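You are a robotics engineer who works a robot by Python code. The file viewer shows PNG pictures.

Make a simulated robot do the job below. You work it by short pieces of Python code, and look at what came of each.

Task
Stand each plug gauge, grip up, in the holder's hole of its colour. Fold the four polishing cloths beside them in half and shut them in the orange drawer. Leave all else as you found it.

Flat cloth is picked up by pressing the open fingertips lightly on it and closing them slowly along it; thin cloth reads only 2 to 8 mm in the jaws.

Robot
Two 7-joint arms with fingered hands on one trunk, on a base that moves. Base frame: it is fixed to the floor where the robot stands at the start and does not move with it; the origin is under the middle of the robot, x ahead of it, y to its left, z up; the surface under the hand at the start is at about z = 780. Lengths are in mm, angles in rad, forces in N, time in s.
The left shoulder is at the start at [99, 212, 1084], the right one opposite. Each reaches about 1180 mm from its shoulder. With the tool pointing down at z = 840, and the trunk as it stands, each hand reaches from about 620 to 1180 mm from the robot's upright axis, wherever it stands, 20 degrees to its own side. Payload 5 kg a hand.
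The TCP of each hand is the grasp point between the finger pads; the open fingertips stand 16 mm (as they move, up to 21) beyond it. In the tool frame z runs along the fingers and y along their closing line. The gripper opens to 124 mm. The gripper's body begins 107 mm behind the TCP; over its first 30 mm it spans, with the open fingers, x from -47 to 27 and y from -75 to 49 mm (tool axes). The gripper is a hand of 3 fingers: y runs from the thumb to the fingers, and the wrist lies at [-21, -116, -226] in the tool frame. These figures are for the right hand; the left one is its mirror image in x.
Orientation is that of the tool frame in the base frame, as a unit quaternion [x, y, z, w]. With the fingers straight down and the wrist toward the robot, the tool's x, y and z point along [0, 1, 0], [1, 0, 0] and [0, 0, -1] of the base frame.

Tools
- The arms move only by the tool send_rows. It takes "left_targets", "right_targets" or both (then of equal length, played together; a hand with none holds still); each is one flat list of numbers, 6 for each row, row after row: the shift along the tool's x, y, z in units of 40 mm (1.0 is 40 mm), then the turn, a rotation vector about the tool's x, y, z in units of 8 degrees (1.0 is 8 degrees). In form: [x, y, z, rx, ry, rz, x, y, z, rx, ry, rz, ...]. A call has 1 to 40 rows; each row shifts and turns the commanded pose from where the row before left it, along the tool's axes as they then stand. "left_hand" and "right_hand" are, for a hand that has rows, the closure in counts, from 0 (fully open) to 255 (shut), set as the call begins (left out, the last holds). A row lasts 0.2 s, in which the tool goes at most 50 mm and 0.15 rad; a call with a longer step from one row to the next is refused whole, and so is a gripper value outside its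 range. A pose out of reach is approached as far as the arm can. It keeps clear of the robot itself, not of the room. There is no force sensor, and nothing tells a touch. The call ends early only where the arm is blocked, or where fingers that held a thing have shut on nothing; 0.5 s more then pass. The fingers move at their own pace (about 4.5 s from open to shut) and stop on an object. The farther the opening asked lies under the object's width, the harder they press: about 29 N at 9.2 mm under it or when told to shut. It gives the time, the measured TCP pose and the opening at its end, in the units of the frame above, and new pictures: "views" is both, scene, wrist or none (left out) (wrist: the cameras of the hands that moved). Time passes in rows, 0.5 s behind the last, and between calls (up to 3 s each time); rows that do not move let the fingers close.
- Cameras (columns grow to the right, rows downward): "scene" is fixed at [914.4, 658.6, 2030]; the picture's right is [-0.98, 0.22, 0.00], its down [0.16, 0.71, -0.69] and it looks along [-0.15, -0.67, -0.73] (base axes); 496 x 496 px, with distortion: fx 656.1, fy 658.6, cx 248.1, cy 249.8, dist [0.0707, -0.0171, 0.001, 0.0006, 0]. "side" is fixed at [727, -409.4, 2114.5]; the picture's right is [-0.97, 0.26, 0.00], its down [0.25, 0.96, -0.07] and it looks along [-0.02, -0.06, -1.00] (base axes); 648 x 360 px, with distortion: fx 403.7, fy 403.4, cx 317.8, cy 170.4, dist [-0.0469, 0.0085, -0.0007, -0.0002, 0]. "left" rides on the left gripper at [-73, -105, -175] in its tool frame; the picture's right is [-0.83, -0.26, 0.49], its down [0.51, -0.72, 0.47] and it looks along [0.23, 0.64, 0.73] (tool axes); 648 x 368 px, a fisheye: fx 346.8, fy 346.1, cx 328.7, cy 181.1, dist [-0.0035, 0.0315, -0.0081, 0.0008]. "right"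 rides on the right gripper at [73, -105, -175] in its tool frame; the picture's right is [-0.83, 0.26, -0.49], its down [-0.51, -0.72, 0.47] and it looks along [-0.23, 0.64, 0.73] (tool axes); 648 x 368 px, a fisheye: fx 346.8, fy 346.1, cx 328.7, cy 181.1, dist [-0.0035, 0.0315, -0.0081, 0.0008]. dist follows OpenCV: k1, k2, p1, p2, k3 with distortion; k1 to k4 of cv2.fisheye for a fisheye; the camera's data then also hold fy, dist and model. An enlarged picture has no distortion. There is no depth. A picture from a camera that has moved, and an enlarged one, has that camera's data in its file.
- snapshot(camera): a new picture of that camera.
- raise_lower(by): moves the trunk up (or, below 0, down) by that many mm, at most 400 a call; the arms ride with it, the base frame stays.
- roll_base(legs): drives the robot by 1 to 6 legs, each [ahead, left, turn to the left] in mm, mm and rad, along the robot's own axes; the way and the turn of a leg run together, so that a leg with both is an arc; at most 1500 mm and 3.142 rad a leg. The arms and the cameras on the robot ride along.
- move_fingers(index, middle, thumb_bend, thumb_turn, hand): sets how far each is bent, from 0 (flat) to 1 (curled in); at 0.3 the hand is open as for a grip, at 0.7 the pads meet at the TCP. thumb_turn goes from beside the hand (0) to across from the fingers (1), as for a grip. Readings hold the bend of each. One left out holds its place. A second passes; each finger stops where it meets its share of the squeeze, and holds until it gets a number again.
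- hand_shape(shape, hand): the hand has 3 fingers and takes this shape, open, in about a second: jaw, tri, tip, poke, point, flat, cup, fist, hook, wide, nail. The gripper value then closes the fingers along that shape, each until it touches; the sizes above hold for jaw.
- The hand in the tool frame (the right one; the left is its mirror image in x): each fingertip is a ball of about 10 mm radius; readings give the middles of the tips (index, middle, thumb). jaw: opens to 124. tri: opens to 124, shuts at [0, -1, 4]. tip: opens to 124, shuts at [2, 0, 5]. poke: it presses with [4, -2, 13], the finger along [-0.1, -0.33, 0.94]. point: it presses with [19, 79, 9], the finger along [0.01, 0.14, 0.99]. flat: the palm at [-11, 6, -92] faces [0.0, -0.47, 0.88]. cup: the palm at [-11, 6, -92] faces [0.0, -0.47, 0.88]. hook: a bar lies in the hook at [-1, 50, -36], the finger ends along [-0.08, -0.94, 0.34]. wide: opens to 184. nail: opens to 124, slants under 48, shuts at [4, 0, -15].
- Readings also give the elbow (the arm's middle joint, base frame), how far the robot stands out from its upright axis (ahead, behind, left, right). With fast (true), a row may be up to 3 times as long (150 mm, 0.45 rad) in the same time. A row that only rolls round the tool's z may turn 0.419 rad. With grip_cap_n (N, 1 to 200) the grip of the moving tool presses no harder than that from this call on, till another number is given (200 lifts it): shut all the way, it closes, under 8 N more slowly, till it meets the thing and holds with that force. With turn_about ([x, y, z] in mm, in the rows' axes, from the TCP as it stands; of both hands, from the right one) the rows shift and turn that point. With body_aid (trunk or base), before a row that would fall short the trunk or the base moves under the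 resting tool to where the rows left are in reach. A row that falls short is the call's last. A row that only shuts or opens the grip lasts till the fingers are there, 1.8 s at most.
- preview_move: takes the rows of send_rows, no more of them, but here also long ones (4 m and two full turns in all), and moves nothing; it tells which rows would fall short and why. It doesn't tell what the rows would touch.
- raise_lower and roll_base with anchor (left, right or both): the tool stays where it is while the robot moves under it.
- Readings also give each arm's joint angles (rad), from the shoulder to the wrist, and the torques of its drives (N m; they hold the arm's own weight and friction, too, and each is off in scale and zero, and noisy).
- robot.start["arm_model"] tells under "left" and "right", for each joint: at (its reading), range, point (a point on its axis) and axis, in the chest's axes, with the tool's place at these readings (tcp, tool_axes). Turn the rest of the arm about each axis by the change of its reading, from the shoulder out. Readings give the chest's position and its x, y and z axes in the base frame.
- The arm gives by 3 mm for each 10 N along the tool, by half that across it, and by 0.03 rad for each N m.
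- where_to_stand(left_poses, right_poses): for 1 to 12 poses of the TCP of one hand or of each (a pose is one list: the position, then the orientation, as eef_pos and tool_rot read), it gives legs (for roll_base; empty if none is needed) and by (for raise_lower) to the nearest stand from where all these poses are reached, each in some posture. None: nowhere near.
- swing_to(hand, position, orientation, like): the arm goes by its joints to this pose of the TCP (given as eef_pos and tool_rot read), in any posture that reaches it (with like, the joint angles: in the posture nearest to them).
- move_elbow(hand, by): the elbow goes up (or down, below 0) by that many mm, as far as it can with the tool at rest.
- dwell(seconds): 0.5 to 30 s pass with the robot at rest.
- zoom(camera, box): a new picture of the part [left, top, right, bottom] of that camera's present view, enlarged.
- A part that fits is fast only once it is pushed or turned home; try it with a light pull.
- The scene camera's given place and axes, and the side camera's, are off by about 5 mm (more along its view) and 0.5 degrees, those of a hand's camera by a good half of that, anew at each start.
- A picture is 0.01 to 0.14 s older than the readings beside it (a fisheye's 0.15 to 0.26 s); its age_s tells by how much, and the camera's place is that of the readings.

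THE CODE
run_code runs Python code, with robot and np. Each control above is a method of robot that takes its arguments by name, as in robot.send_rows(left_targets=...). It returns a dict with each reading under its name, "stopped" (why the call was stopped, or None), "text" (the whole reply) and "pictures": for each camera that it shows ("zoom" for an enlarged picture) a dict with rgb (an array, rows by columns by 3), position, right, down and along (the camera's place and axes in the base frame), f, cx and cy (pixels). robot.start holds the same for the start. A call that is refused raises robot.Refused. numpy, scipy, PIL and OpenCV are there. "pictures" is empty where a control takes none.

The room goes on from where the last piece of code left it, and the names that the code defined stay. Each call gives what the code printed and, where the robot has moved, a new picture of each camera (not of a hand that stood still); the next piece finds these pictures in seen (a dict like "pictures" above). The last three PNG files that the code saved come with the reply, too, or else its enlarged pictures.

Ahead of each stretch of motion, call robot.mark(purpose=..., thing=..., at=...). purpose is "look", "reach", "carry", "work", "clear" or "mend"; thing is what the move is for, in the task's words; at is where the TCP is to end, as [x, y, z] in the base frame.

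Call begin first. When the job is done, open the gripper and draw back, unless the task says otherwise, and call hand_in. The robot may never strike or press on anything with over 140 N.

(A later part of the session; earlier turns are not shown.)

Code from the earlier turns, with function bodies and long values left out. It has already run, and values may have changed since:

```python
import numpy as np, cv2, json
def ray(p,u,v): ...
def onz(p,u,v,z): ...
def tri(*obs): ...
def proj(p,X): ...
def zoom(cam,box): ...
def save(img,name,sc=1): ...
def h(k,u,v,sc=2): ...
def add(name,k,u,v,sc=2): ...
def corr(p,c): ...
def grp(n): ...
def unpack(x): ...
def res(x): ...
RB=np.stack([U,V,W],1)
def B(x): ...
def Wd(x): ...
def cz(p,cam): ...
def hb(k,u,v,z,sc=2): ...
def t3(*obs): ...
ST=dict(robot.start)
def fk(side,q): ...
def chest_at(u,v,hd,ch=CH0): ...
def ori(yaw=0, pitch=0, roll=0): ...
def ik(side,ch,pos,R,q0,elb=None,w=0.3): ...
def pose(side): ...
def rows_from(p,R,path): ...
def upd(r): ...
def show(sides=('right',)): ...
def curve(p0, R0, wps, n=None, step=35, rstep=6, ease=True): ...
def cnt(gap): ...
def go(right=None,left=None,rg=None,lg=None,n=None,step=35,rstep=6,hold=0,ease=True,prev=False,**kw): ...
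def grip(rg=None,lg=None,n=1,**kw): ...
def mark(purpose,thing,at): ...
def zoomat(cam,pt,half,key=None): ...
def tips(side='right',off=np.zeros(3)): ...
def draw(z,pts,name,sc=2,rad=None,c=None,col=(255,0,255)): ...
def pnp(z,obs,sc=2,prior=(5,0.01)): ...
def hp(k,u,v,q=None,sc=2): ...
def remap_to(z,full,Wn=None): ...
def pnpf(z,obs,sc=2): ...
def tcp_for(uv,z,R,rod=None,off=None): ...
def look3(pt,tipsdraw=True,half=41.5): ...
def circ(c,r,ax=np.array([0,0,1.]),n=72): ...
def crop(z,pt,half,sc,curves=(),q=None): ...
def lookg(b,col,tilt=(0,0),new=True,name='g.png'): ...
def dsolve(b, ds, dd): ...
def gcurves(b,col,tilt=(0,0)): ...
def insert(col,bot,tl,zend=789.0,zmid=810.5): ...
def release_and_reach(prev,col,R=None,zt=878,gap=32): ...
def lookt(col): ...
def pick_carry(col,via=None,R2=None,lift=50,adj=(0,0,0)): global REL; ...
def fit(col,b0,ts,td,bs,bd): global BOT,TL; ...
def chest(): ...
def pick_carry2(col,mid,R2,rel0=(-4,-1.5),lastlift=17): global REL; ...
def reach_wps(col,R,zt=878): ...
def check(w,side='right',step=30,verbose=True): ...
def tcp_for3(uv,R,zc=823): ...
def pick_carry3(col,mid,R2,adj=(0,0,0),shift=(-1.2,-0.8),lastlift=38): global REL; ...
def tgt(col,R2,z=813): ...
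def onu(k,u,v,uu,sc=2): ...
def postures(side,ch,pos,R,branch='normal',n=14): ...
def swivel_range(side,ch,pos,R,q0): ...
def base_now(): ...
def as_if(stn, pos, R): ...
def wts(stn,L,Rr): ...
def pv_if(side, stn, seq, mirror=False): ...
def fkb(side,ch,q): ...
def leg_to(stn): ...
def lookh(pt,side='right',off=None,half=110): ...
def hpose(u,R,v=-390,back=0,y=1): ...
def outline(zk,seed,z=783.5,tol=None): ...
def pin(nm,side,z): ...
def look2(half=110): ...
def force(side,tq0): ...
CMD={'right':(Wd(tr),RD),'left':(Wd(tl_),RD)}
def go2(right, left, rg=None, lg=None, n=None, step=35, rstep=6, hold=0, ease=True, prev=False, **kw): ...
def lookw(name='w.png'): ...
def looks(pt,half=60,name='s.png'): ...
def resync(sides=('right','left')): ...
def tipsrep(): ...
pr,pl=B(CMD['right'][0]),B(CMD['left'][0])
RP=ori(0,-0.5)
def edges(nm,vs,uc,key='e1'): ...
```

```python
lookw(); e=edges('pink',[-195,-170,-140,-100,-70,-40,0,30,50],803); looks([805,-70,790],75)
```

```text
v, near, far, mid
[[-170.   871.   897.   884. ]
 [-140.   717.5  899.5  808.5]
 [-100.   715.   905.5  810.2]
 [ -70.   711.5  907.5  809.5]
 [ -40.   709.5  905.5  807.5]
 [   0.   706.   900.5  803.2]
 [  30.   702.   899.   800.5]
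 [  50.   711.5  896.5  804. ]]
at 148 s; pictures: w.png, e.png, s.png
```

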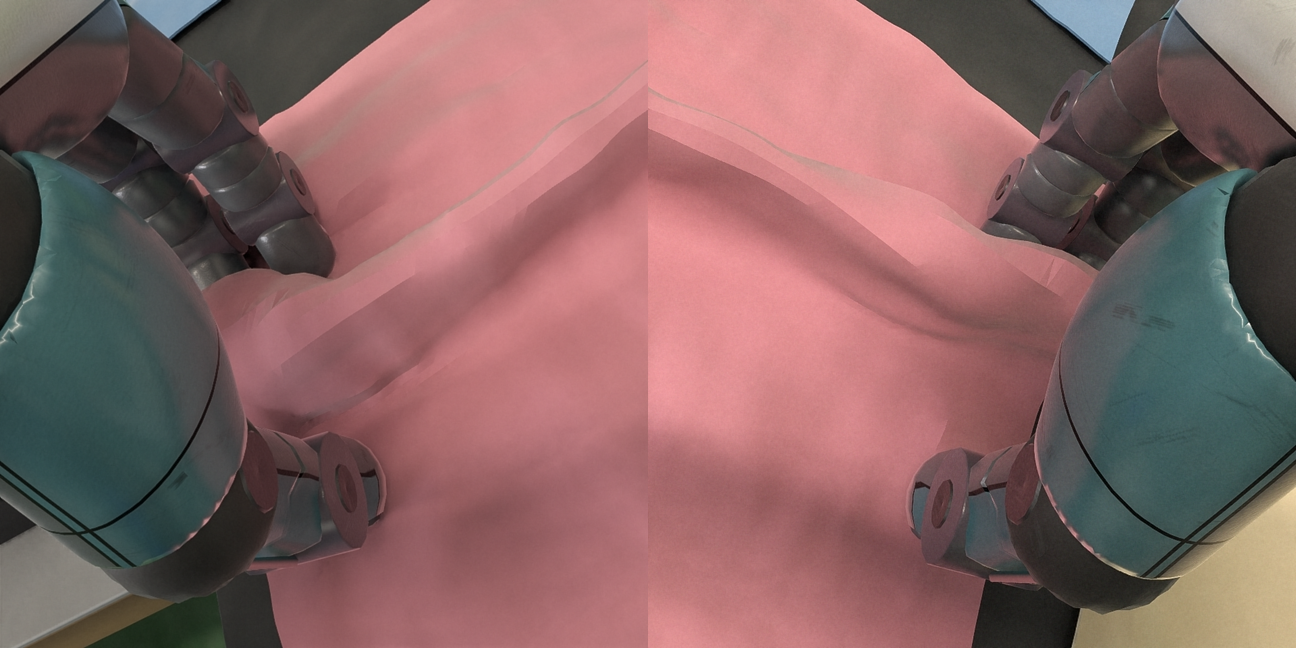

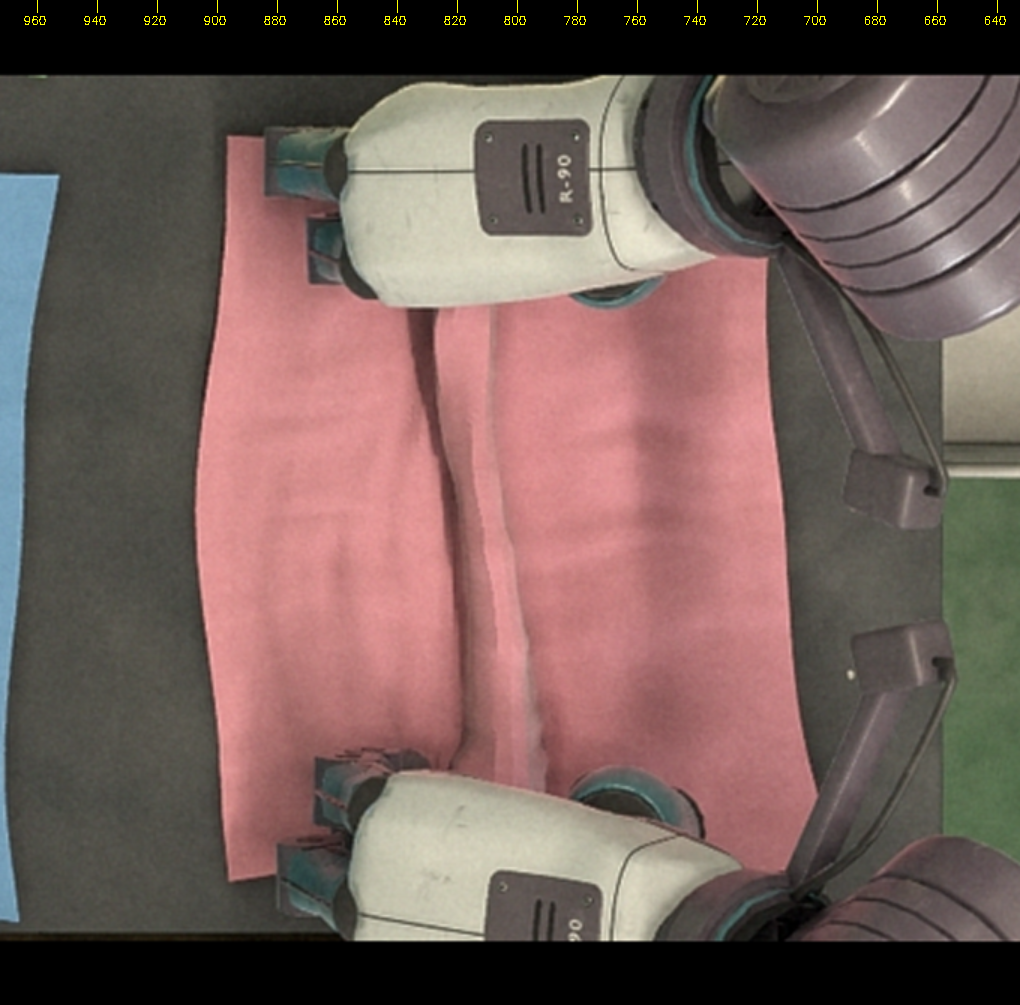

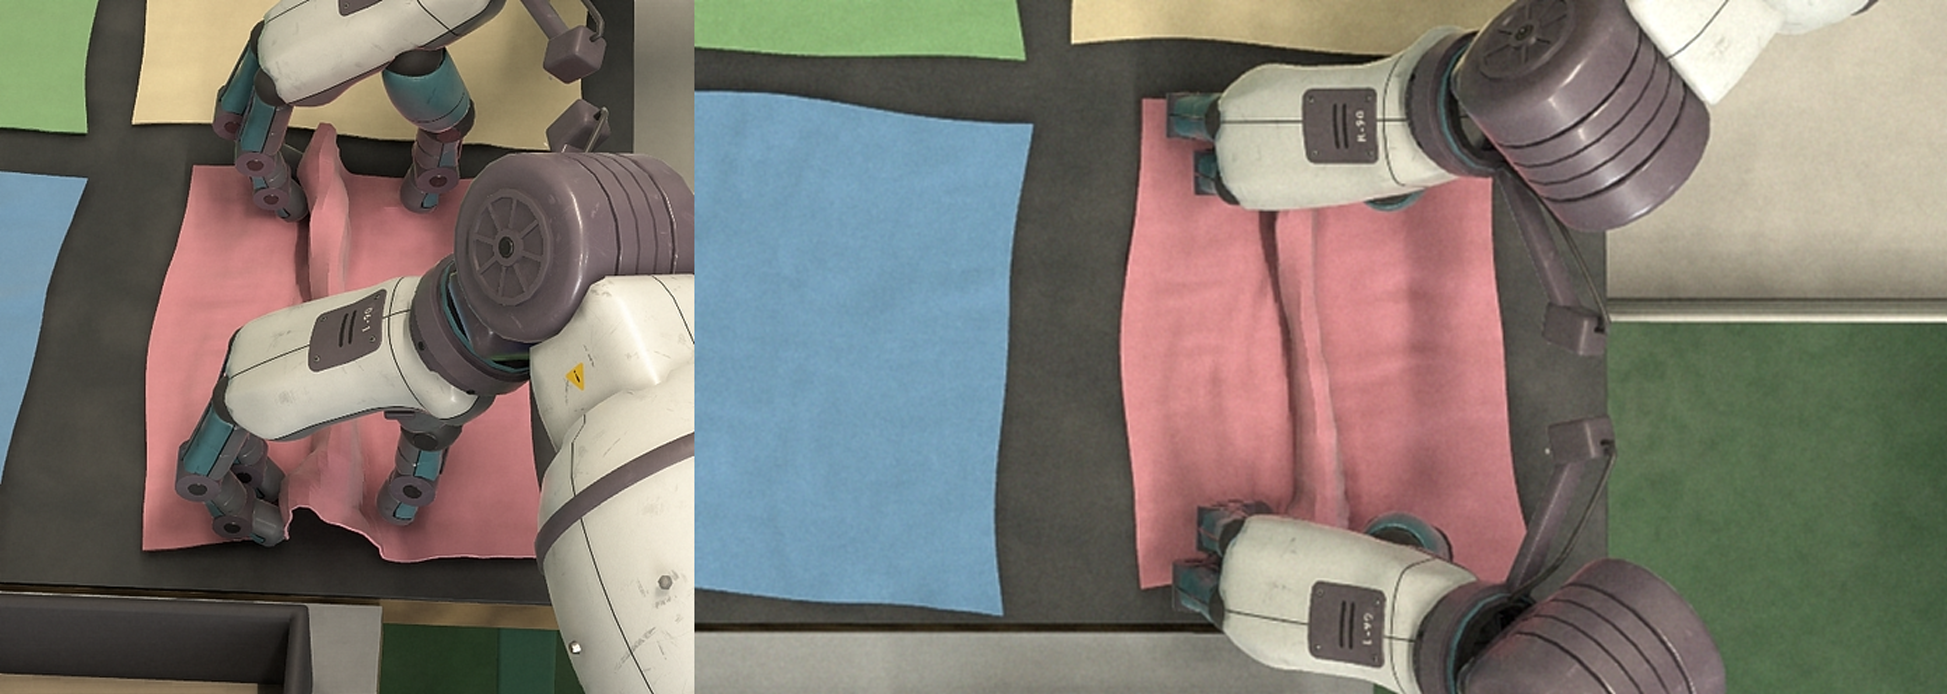

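```python
resync()
mark('reach','pink polishing cloth',[808.5,-171.6,795.5])
r=go2([([808.5,-171.6,795.6],ori(0,0))],[([799,26.5,794.6],ori(0,0))],rg=255,lg=255,n=3,hold=7)
print(r['stopped']);tipsrep()
lookw(); e=edges('pink',[-195,-170,-140,-100,-70,-40,0,30,50],803); looks([805,-70,790],75)
```

```text
right meas-cmd [0.1 0.  1. ]
left meas-cmd [ 0.6  0.6 -0.6]
None
   right z 796.6 gap 0.0 [(5.9, 6.5), (4.0, 4.3), (-9.3, 4.7)]
   left z 794.0 gap 7.0 [(15.3, 4.4), (9.3, 2.8), (-2.4, -0.9)]
v, near, far, mid
[[-195.   860.   867.5  863.8]
 [-170.   708.   869.   788.5]
 [-140.   724.5  873.5  799. ]
 [-100.   720.   881.   800.5]
 [ -70.   717.5  884.   800.8]
 [ -40.   716.5  883.   799.8]
 [   0.   714.5  879.   796.8]
 [  30.   709.   878.   793.5]
 [  50.   705.5  876.5  791. ]]
at 151 s; pictures: scene, right, left, side, w.png, e.png, s.png
```

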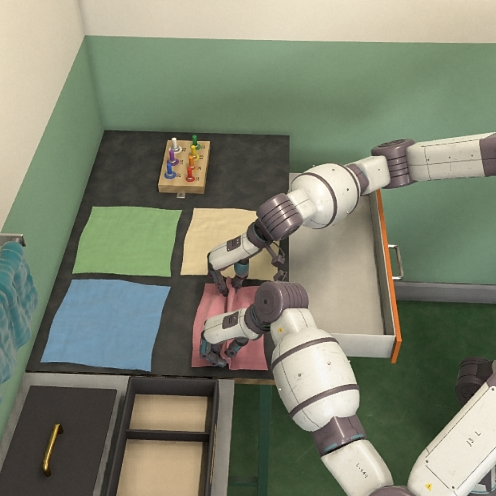

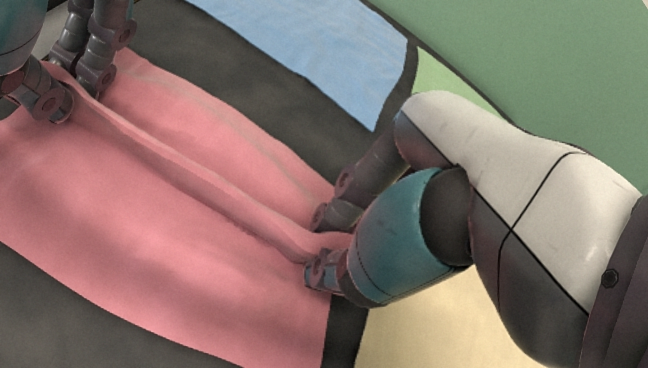

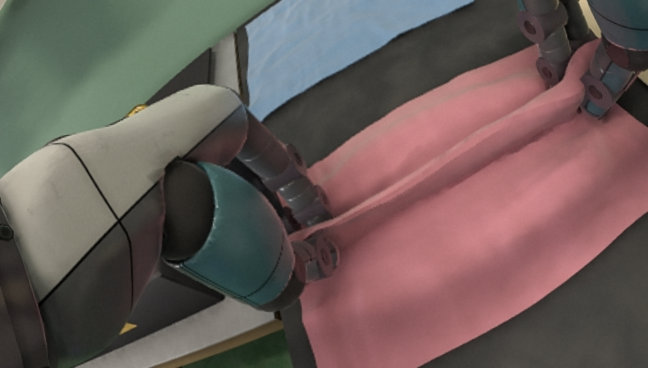

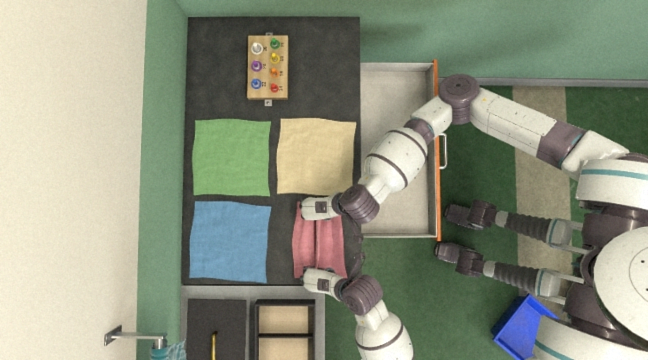

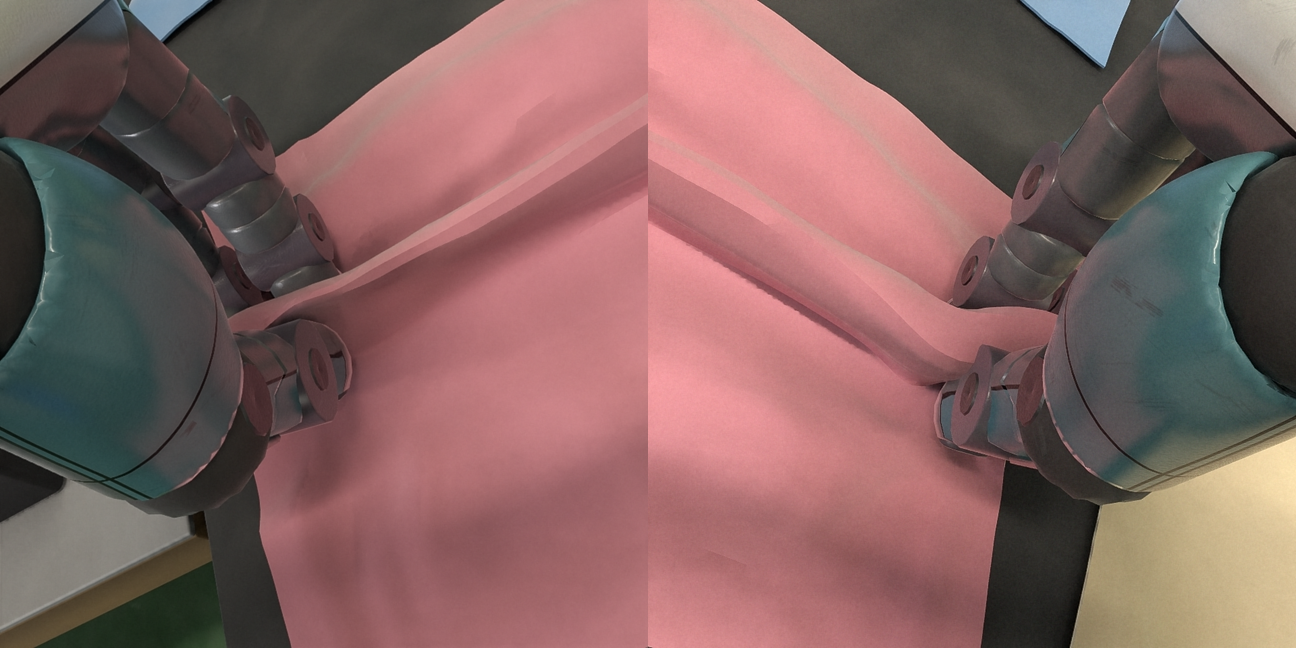

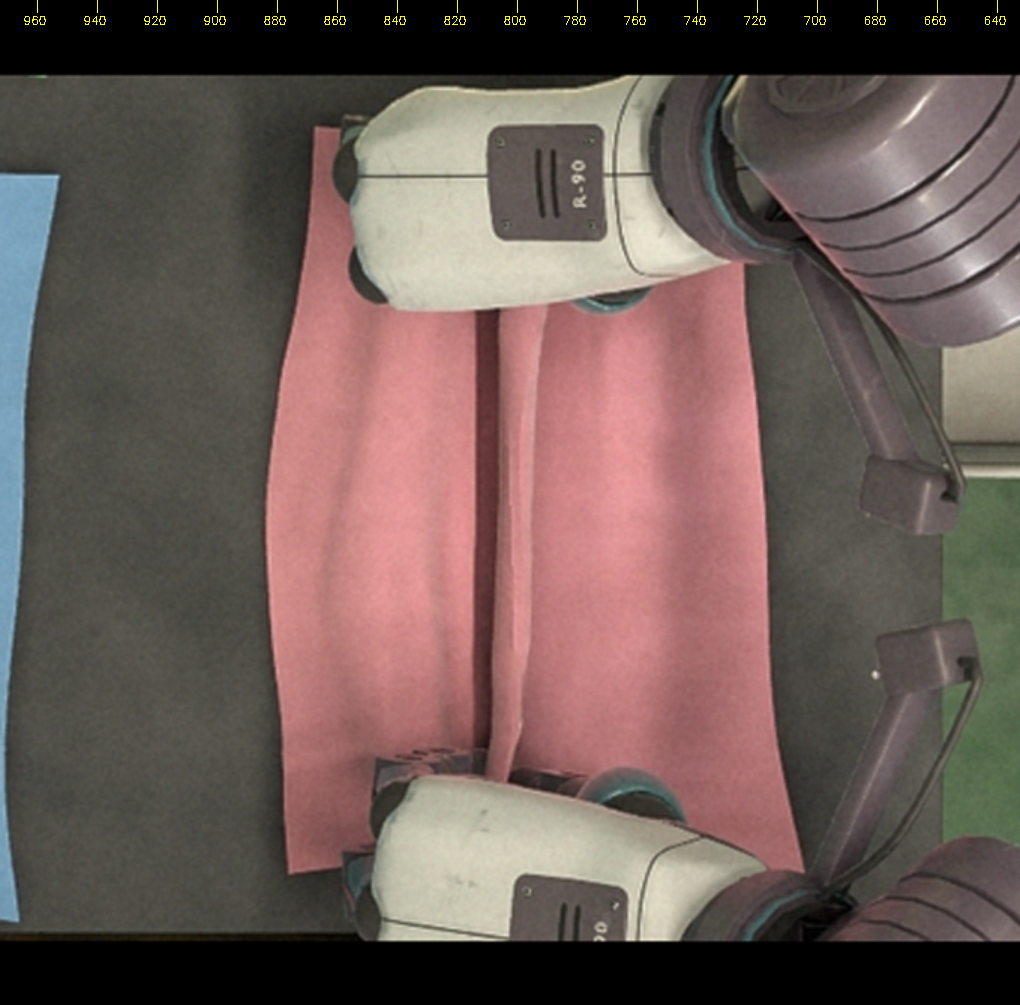

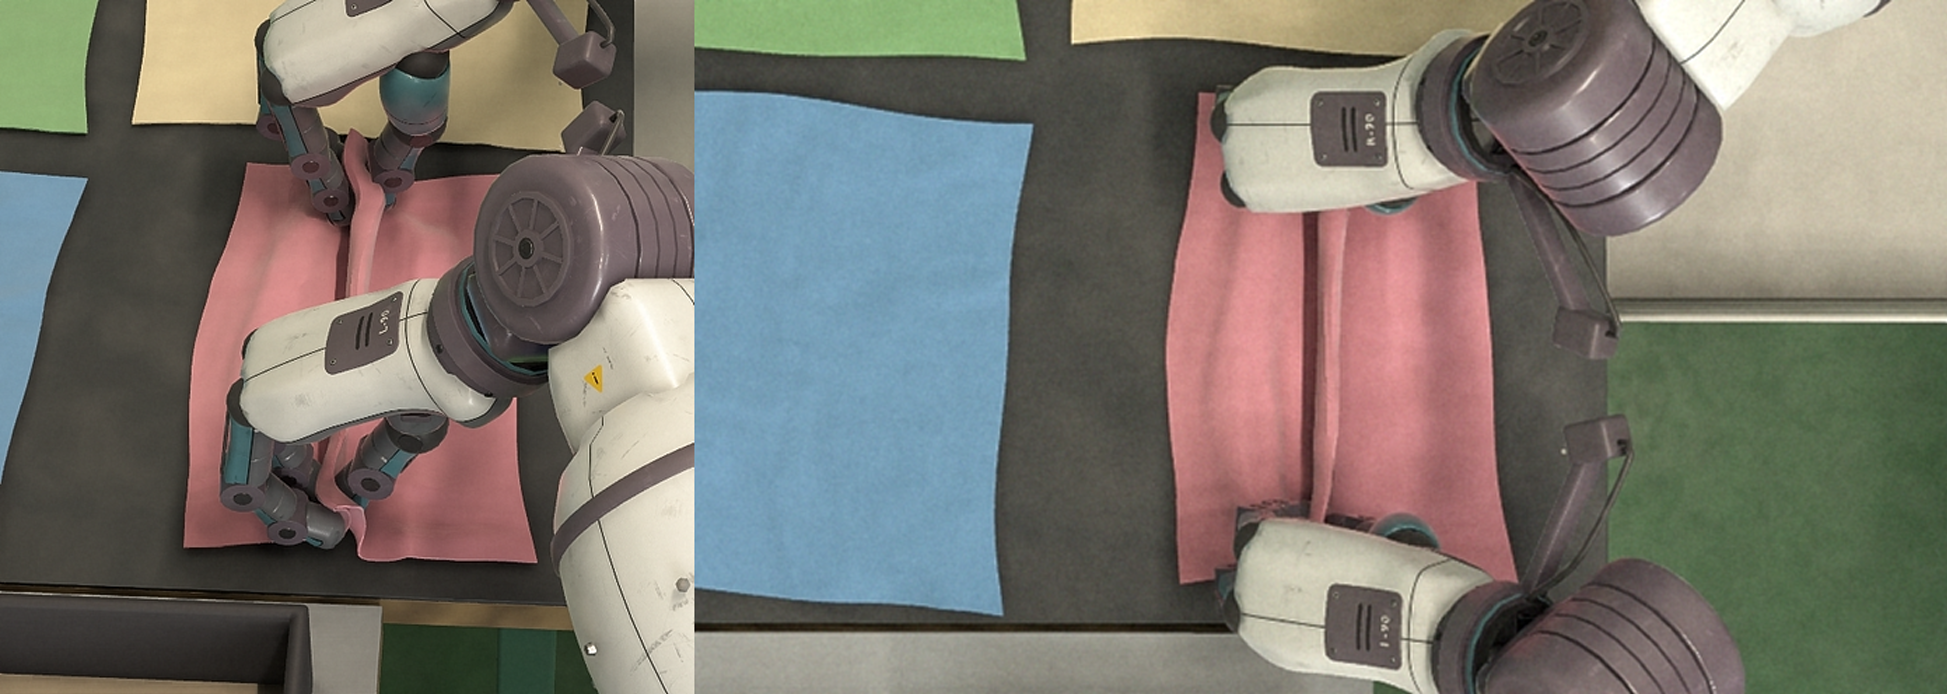

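```python
def check2(R_,L_,step=35,every=2):
    ok=go2(R_,L_,step=step,prev=True)
    np.set_printoptions(precision=2)
    for s,w in (('right',R_),('left',L_)):
        q=np.array(ST[s+'_joint angles']);c=curve(*CMD[s],w,step=step)
        for i,(pp_,RR) in enumerate(c):
            q,e,pts=ik(s,chest(),pp_,RR,q)
            if i%every==0 or i==len(c)-1: print(s[0],i,B(pp_).round(),q,round(e,1),pts[3].round(),pts[5].round())
    np.set_printoptions(precision=1)
    return ok
for s in ('right','left'): print(s,[j['range'] for j in robot.start['arm_model'][s]['joints']] if 'joints' in robot.start['arm_model'][s] else robot.start['arm_model'][s])
def dual(wps,sep=198):
    # wps: (u,vcentre,z,pitch)
    return [([u,v-sep/2,z],ori(0,p)) for u,v,z,p in wps],[([u,v+sep/2,z],ori(0,p)) for u,v,z,p in wps]
W=[(798,-78,860,0),(755,-135,910,0),(660,-228,908,0),(614,-250,840,0),(607,-250,778,3),(570,-250,732,10),(535,-250,702,15),(515,-250,693,15)]
check2(*dual(W))
```

```text
right {'at': [0.57125, 2.38429, -0.75468, 2.07031, 0.64123, 0.10734, 1.49435], 'range': [[-1.15192, 2.96706], [-0.40143, 2.56563], [-2.56563, 2.56563], [0.03491, 2.51327], [-2.86234, 2.86234], [-2.00713, 2.00713], [-3.00197, 3.00197]], 'point': [[20.0, -128.0, 0.0], [20.0, -211.7, 0.0], [-36.4, -310.3, 87.7], [-136.8, -558.3, 292.4], [-0.1, -603.7, 270.0], [285.0, -636.2, 181.6], [337.7, -636.2, 165.7]], 'axis': [[0.0, -1.0, 0.0], [-0.8412, 0.0, -0.5407], [-0.3929, -0.687, 0.6113], [0.3056, 0.5294, 0.7914], [0.9496, -0.108, -0.2944], [0.287, -0.079, 0.9547], [0.9576, -0.0011, -0.288]], 'slides': [False, False, False, False, False, False, False], 'tcp': [511.8, -615.0, 68.3], 'tool_axes': [[0.0019, 1.0, 0.0022], [0.8063, -0.0028, 0.5915], [0.5915, 0.0007, -0.8063]]}
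left {'at': [2.05355, 0.50789, -1.38771, 2.10347, 0.86254, -1.7078, 1.47864], 'range': [[-1.15192, 2.96706], [-0.40143, 2.56563], [-2.56563, 2.56563], [0.03491, 2.51327], [-2.86234, 2.86234], [-2.00713, 2.00713], [-3.00197, 3.00197]], 'point': [[20.0, 127.9, 0.0], [20.0, 211.7, 0.0], [131.1, 281.5, 58.2], [402.4, 413.6, 207.8], [418.3, 273.4, 244.9], [388.0, -23.0, 282.2], [440.6, -22.8, 266.2]], 'axis': [[0.0, -1.0, 0.0], [-0.4642, 0.0, 0.8857], [-0.7739, -0.4864, -0.4056], [0.5349, -0.159, -0.8298], [0.1009, 0.9871, -0.1242], [-0.2892, -0.0903, -0.953], [-0.9568, -0.0041, 0.2908]], 'slides': [False, False, False, False, False, False, False], 'tcp': [614.5, -43.2, 168.1], 'tool_axes': [[-0.0034, 1.0, 0.0028], [0.808, 0.0011, 0.5891], [0.5891, 0.0042, -0.808]]}
21 every row is in reach
r 0 [ 808. -172.  808.] [ 1.45  0.42 -1.09  1.77  0.53 -1.4   0.84] 0.0 [ 389. -502.  939.] [ 692. -193. 1033.]
r 2 [ 802. -174.  844.] [ 1.48  0.43 -1.07  1.81  0.57 -1.45  0.84] 0.0 [ 395. -508.  953.] [ 687. -196. 1069.]
r 4 [ 785. -193.  886.] [ 1.51  0.47 -1.03  1.89  0.63 -1.51  0.84] 0.0 [ 390. -527.  970.] [ 669. -214. 1112.]
r 6 [ 747. -243.  910.] [ 1.5   0.6  -0.98  2.    0.7  -1.53  0.83] 0.0 [ 353. -572.  981.] [ 632. -264. 1135.]
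r 8 [ 699. -295.  909.] [ 1.44  0.75 -0.93  2.12  0.75 -1.5   0.81] 0.0 [ 294. -618.  989.] [ 583. -316. 1135.]
r 10 [ 653. -331.  906.] [ 1.38  0.88 -0.89  2.21  0.79 -1.46  0.81] 0.0 [ 237. -651. 1000.] [ 537. -352. 1131.]
r 12 [ 616. -349.  848.] [ 1.25  0.97 -0.9   2.26  0.71 -1.34  0.83] 0.0 [ 180. -666.  994.] [ 500. -370. 1074.]
r 14 [ 608. -349.  783.] [ 1.13  0.99 -0.94  2.24  0.54 -1.2   0.86] 0.0 [ 149. -662.  974.] [ 481. -370. 1002.]
r 16 [ 572. -349.  734.] [ 0.94  1.06 -0.95  2.29  0.25 -1.02  0.99] 0.0 [  90. -665.  968.] [ 419. -370.  936.]
r 18 [ 538. -349.  704.] [ 0.78  1.1  -0.94  2.31  0.01 -0.91  1.12] 0.0 [  46. -664.  968.] [ 369. -370.  893.]
r 20 [ 515. -349.  693.] [ 0.71  1.13 -0.94  2.32 -0.07 -0.89  1.17] 0.0 [  28. -666.  974.] [ 345. -370.  881.]
l 0 [799.  26. 807.] [ 1.13  0.83 -0.74  2.07  0.45 -1.56  1.09] 0.0 [486. 431. 930.] [ 683.   48. 1032.]
l 2 [798.  24. 843.] [ 1.17  0.82 -0.72  2.09  0.49 -1.62  1.08] 0.0 [498. 427. 940.] [ 683.   45. 1069.]
l 4 [788.   5. 886.] [ 1.24  0.79 -0.72  2.13  0.53 -1.73  1.08] 0.0 [518. 408. 947.] [ 672.   27. 1112.]
l 6 [747. -45. 910.] [ 1.29  0.69 -0.77  2.19  0.5  -1.88  1.15] 0.0 [541. 363. 938.] [ 632.  -23. 1136.]
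l 8 [699. -97. 909.] [ 1.33  0.59 -0.86  2.24  0.45 -1.99  1.25] 0.0 [556. 316. 928.] [ 583.  -75. 1135.]
l 10 [ 653. -133.  906.] [ 1.53  0.6  -1.14  2.28  0.56 -1.99  1.53] 0.0 [598. 303. 988.] [ 537. -112. 1131.]
l 12 [ 616. -151.  848.] [ 1.48  0.56 -1.27  2.29  0.46 -1.97  1.62] 0.0 [588. 291. 963.] [ 500. -129. 1074.]
l 14 [ 608. -151.  783.] [ 1.41  0.58 -1.38  2.26  0.3  -1.89  1.66] 0.0 [569. 300. 938.] [ 481. -130. 1003.]
l 16 [ 572. -151.  734.] [ 1.35  0.55 -1.54  2.27  0.04 -1.91  1.74] 0.0 [550. 293. 908.] [ 419. -130.  936.]
l 18 [ 538. -151.  704.] [ 1.3   0.51 -1.66  2.26 -0.14 -1.96  1.79] 0.0 [535. 281. 886.] [ 369. -130.  893.]
l 20 [ 515. -151.  693.] [ 1.27  0.49 -1.69  2.26 -0.19 -1.99  1.8 ] 0.0 [523. 276. 872.] [ 345. -130.  881.]
at 151 s; pictures: scene, side
```

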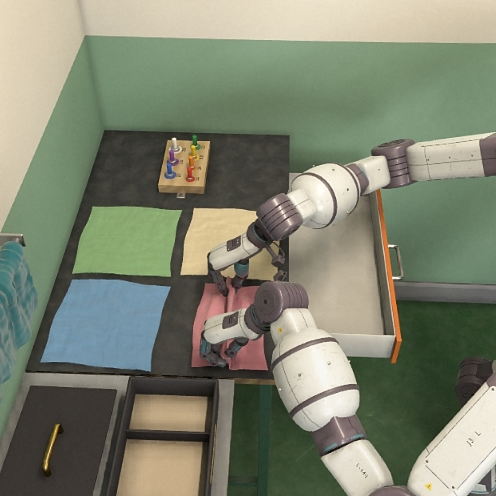

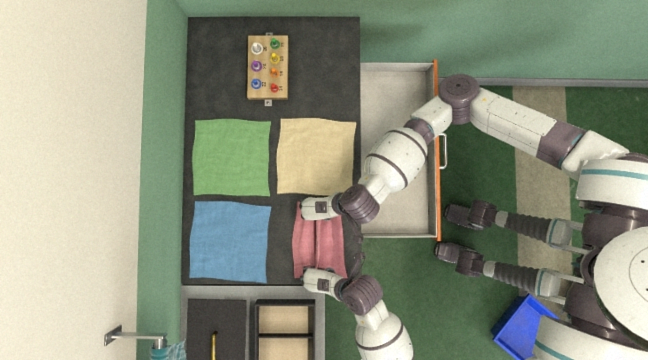

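```python
mark('carry','pink polishing cloth',[515,-349,693])
r=go2(*dual([(801,-73,850,0),(790,-82,897,0)]),step=22)
print(r['stopped']);tipsrep()
lookw(); looks([790,-80,850],75)
```

```text
right meas-cmd [-0.6  0.2 -0.5]
left meas-cmd [ 0.3  0.1 -1.4]
None
   right z 896.5 gap 0.0 [(5.9, 6.5), (4.0, 4.6), (-9.6, 3.9)]
   left z 895.6 gap 4.5 [(15.7, 4.9), (7.4, 1.8), (-0.6, 0.1)]
at 153 s; pictures: scene, right, left, side, w.png, s.png
```

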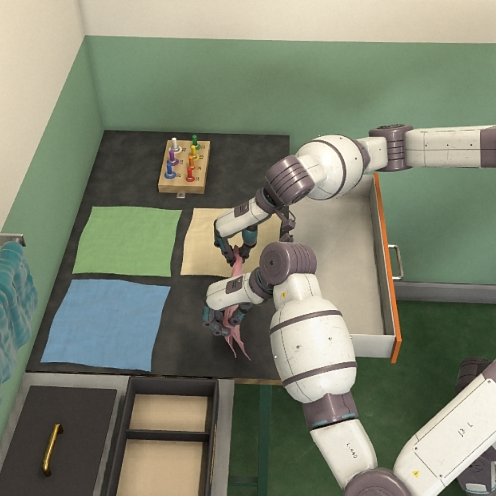

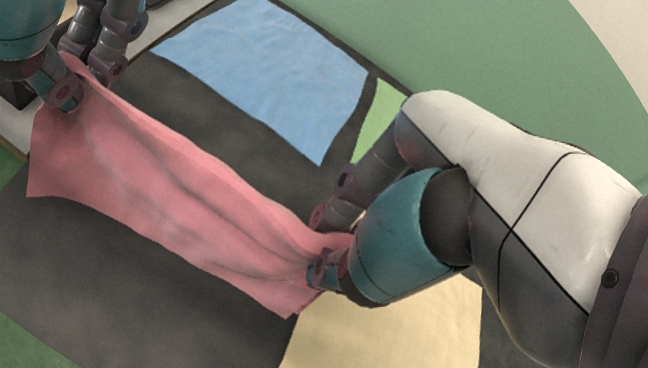

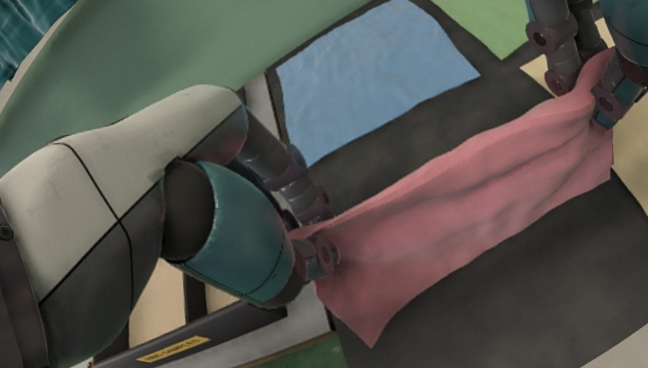

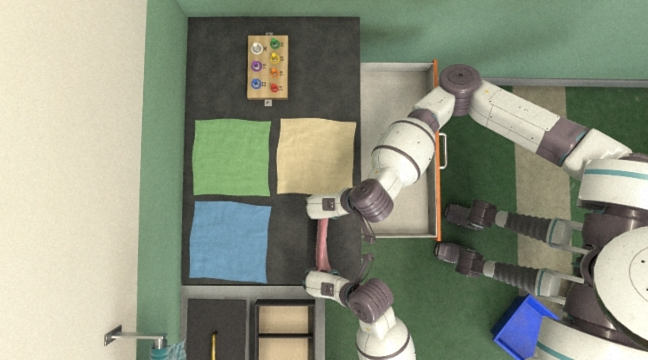

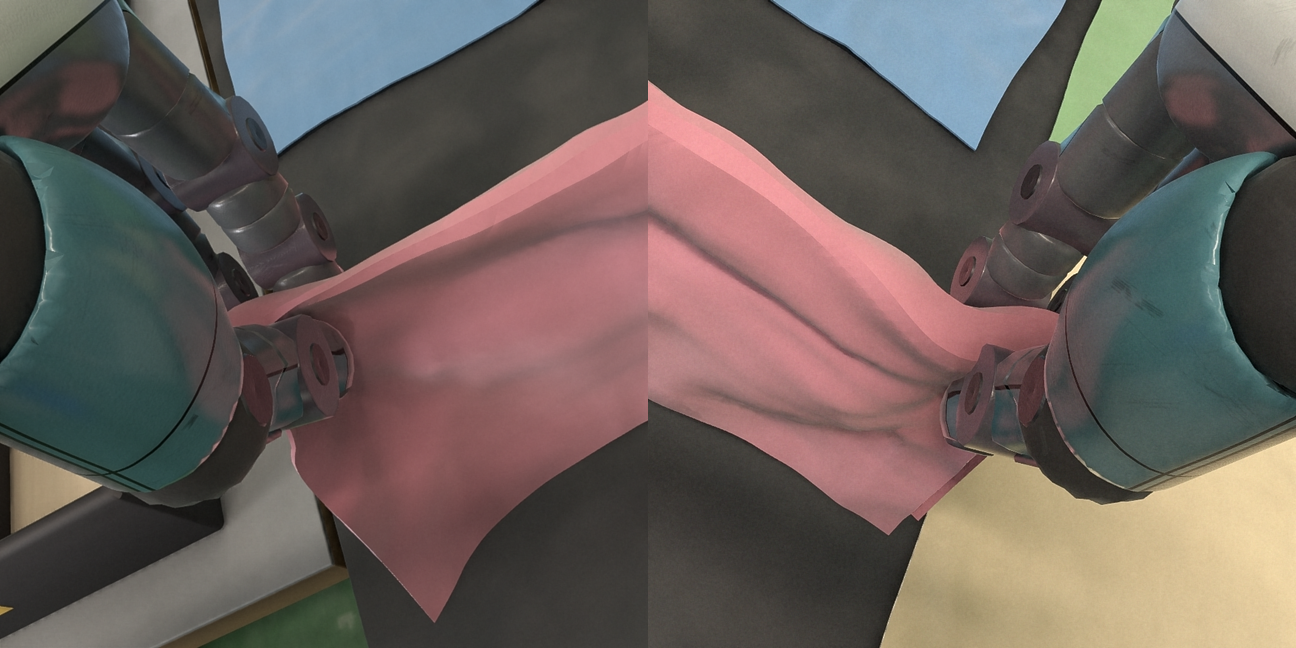

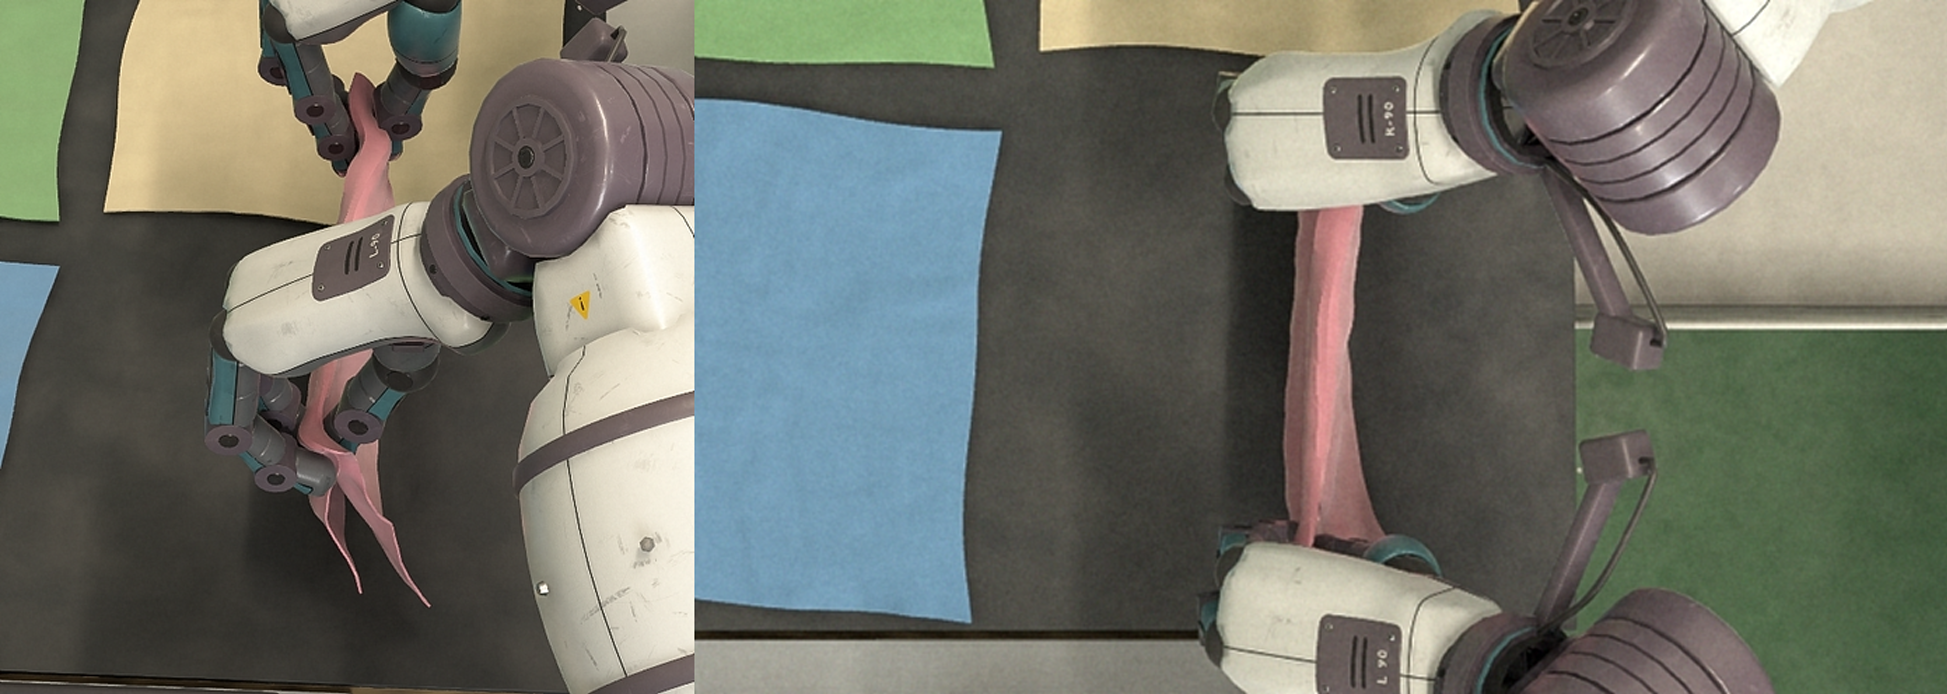

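```python
r=go2(*dual([(750,-140,908,0),(665,-225,905,0),(616,-250,845,0),(608,-250,782,3)]),step=30)
print(r['stopped']);tipsrep();show(['right','left'])
lookw(); looks([590,-250,720],85)
```

```text
right meas-cmd [-0.6  0.3 -0.5]
left meas-cmd [ 0.8  0.  -1.7]
None
   right z 781.5 gap 0.0 [(5.9, 6.5), (4.0, 4.6), (-9.6, 3.9)]
   left z 780.3 gap 4.5 [(15.7, 4.9), (7.4, 1.8), (-0.6, 0.1)]
right bench [ 607.4 -348.7  781.5] ypr [ 0.  -0.1  3.1] gap 0.0 elbow [ 147. -662.  971.] q [1.117, 0.988, -0.935, 2.243, 0.531, -1.192, 0.862] tips [[10.3, 5.9, 6.5], [-16.9, 4.0, 4.6], [-0.6, -9.6, 3.9]]
left bench [ 608.8 -151.   780.3] ypr [-0.1  0.2  2.6] gap 4.5 elbow [566. 301. 932.] q [1.396, 0.574, -1.365, 2.257, 0.284, -1.89, 1.637] tips [[-10.1, 15.7, 4.9], [17.0, 7.4, 1.8], [-2.9, -0.6, 0.1]]
t 156.7 base [49.5, -34.2, -0.528] chest [103.6, -64.7, 1207.9]
at 157 s; pictures: scene, right, left, side, w.png, s.png
```

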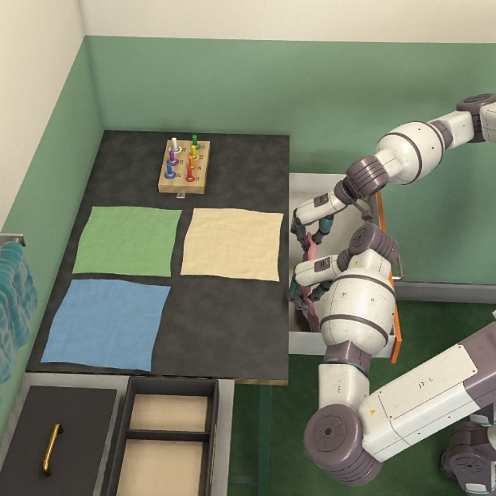

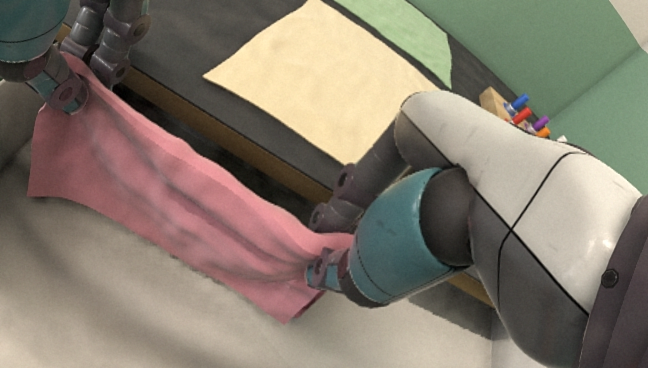

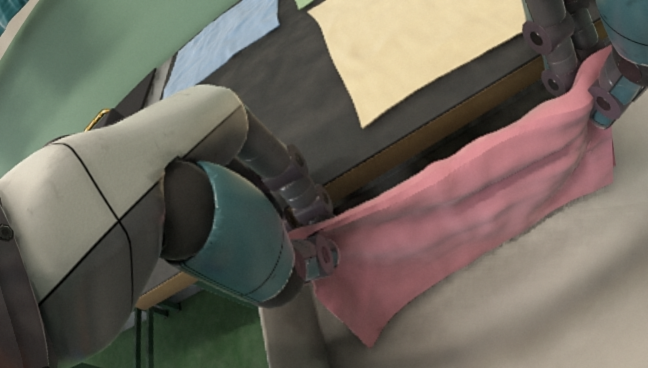

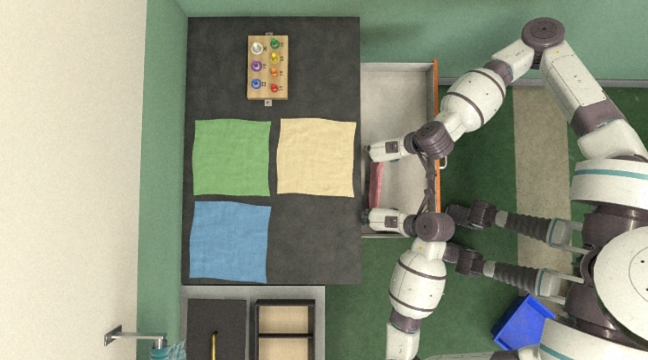

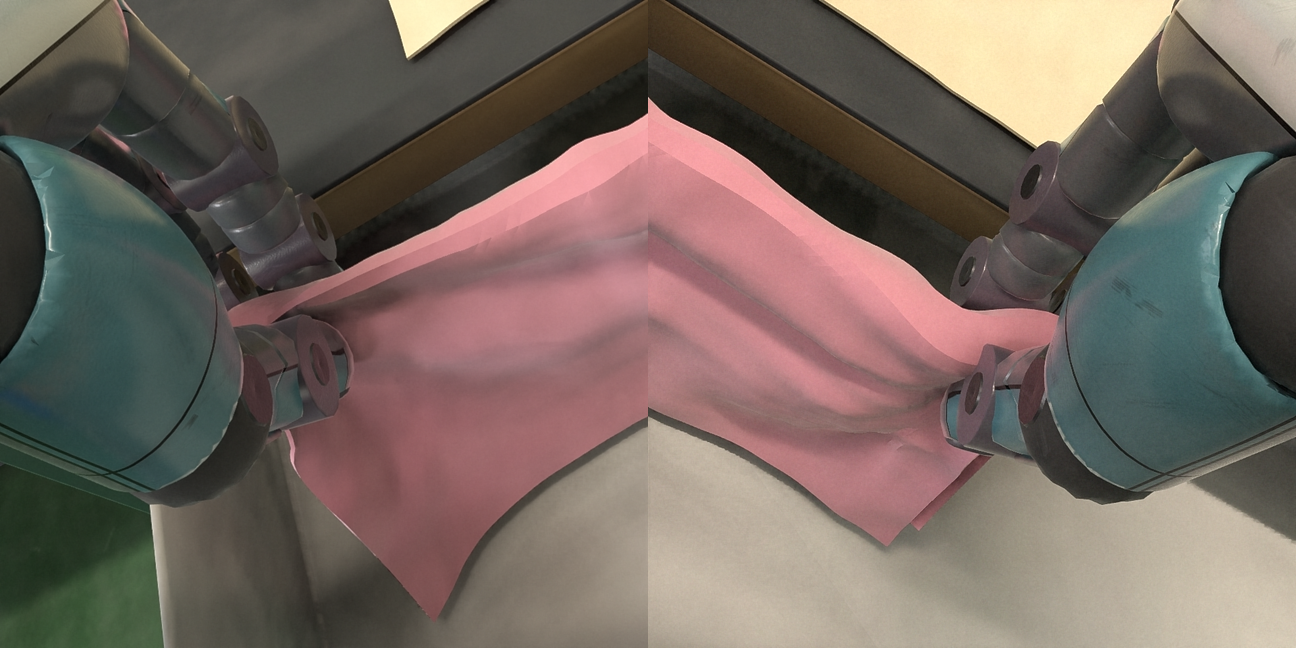

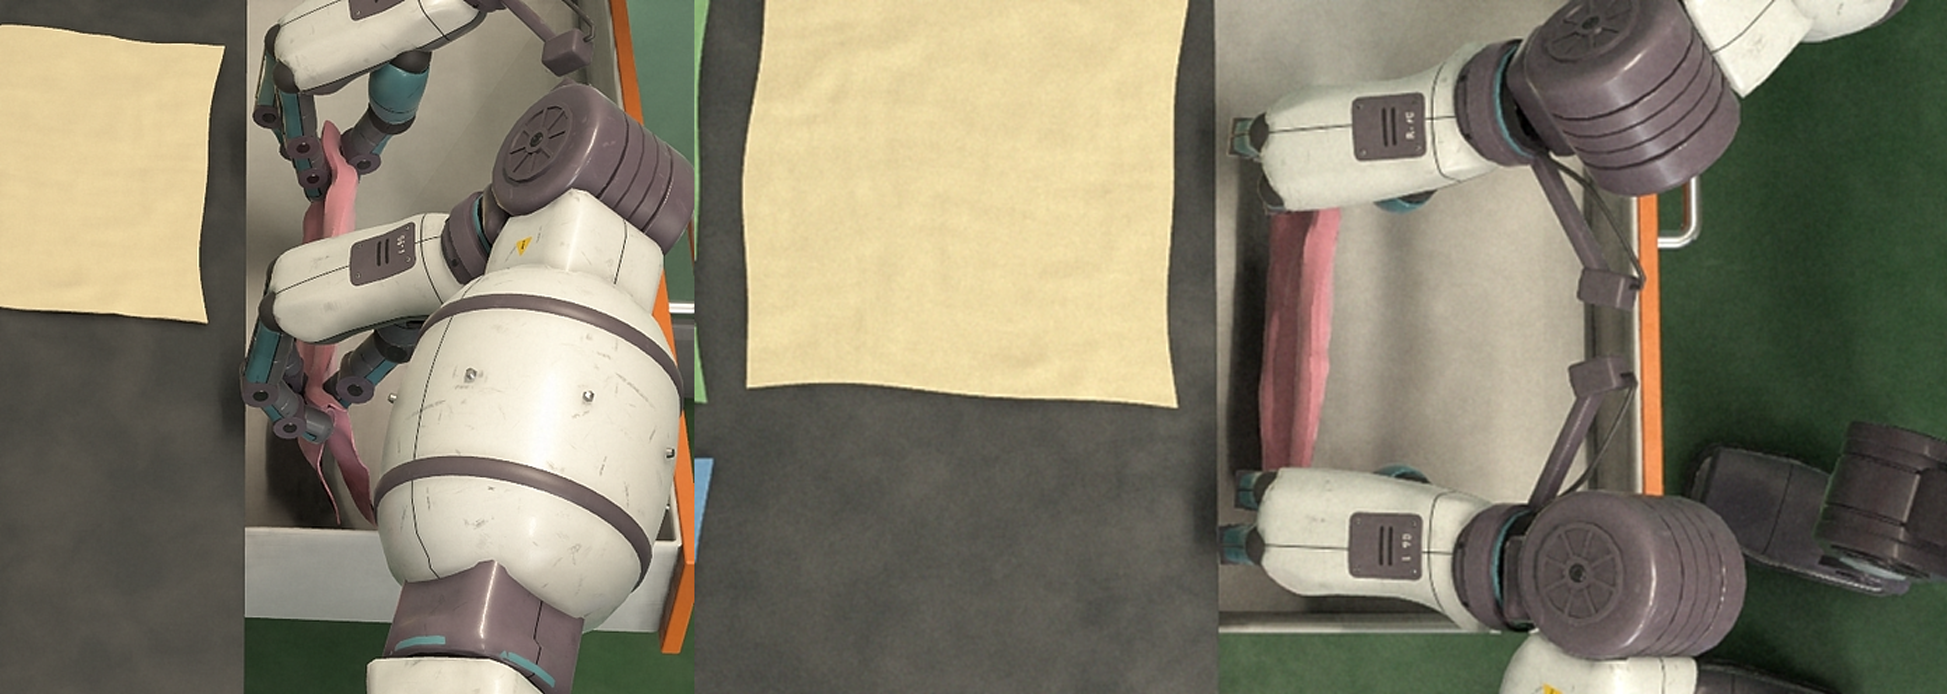

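```python
Wl=dual([(570,-250,767,5),(535,-250,738,9),(512,-250,706,11),(504,-250,692,11)])
if go2(*Wl,step=18,prev=True):
    r=go2(*Wl,step=18)
    print(r['stopped']);tipsrep();show(['right','left'])
    lookw(); looks([540,-250,690],85)
```

```text
10 every row is in reach
right meas-cmd [-0.7  0.5 -0.6]
left meas-cmd [ 0.7 -0.2 -1.1]
None
   right z 691.4 gap 0.0 [(5.9, 6.5), (4.0, 4.6), (-9.6, 3.9)]
   left z 690.9 gap 4.5 [(15.7, 4.9), (7.4, 1.8), (-0.6, 0.1)]
right bench [ 503.3 -348.5  691.4] ypr [-0.  -0.  11.1] gap 0.0 elbow [  32. -669.  981.] q [0.747, 1.138, -0.956, 2.337, 0.023, -0.927, 1.133] tips [[10.3, 5.9, 6.5], [-16.9, 4.0, 4.6], [-0.6, -9.6, 3.9]]
left bench [ 504.7 -151.2  690.9] ypr [ 0.2 -0.  10.6] gap 4.5 elbow [519. 278. 868.] q [1.251, 0.497, -1.644, 2.271, -0.117, -1.977, 1.798] tips [[-10.1, 15.7, 4.9], [17.0, 7.4, 1.8], [-2.9, -0.6, 0.1]]
t 159.4 base [49.5, -34.2, -0.526] chest [103.5, -64.5, 1207.9]
at 159 s; pictures: scene, right, left, side, w.png, s.png
```

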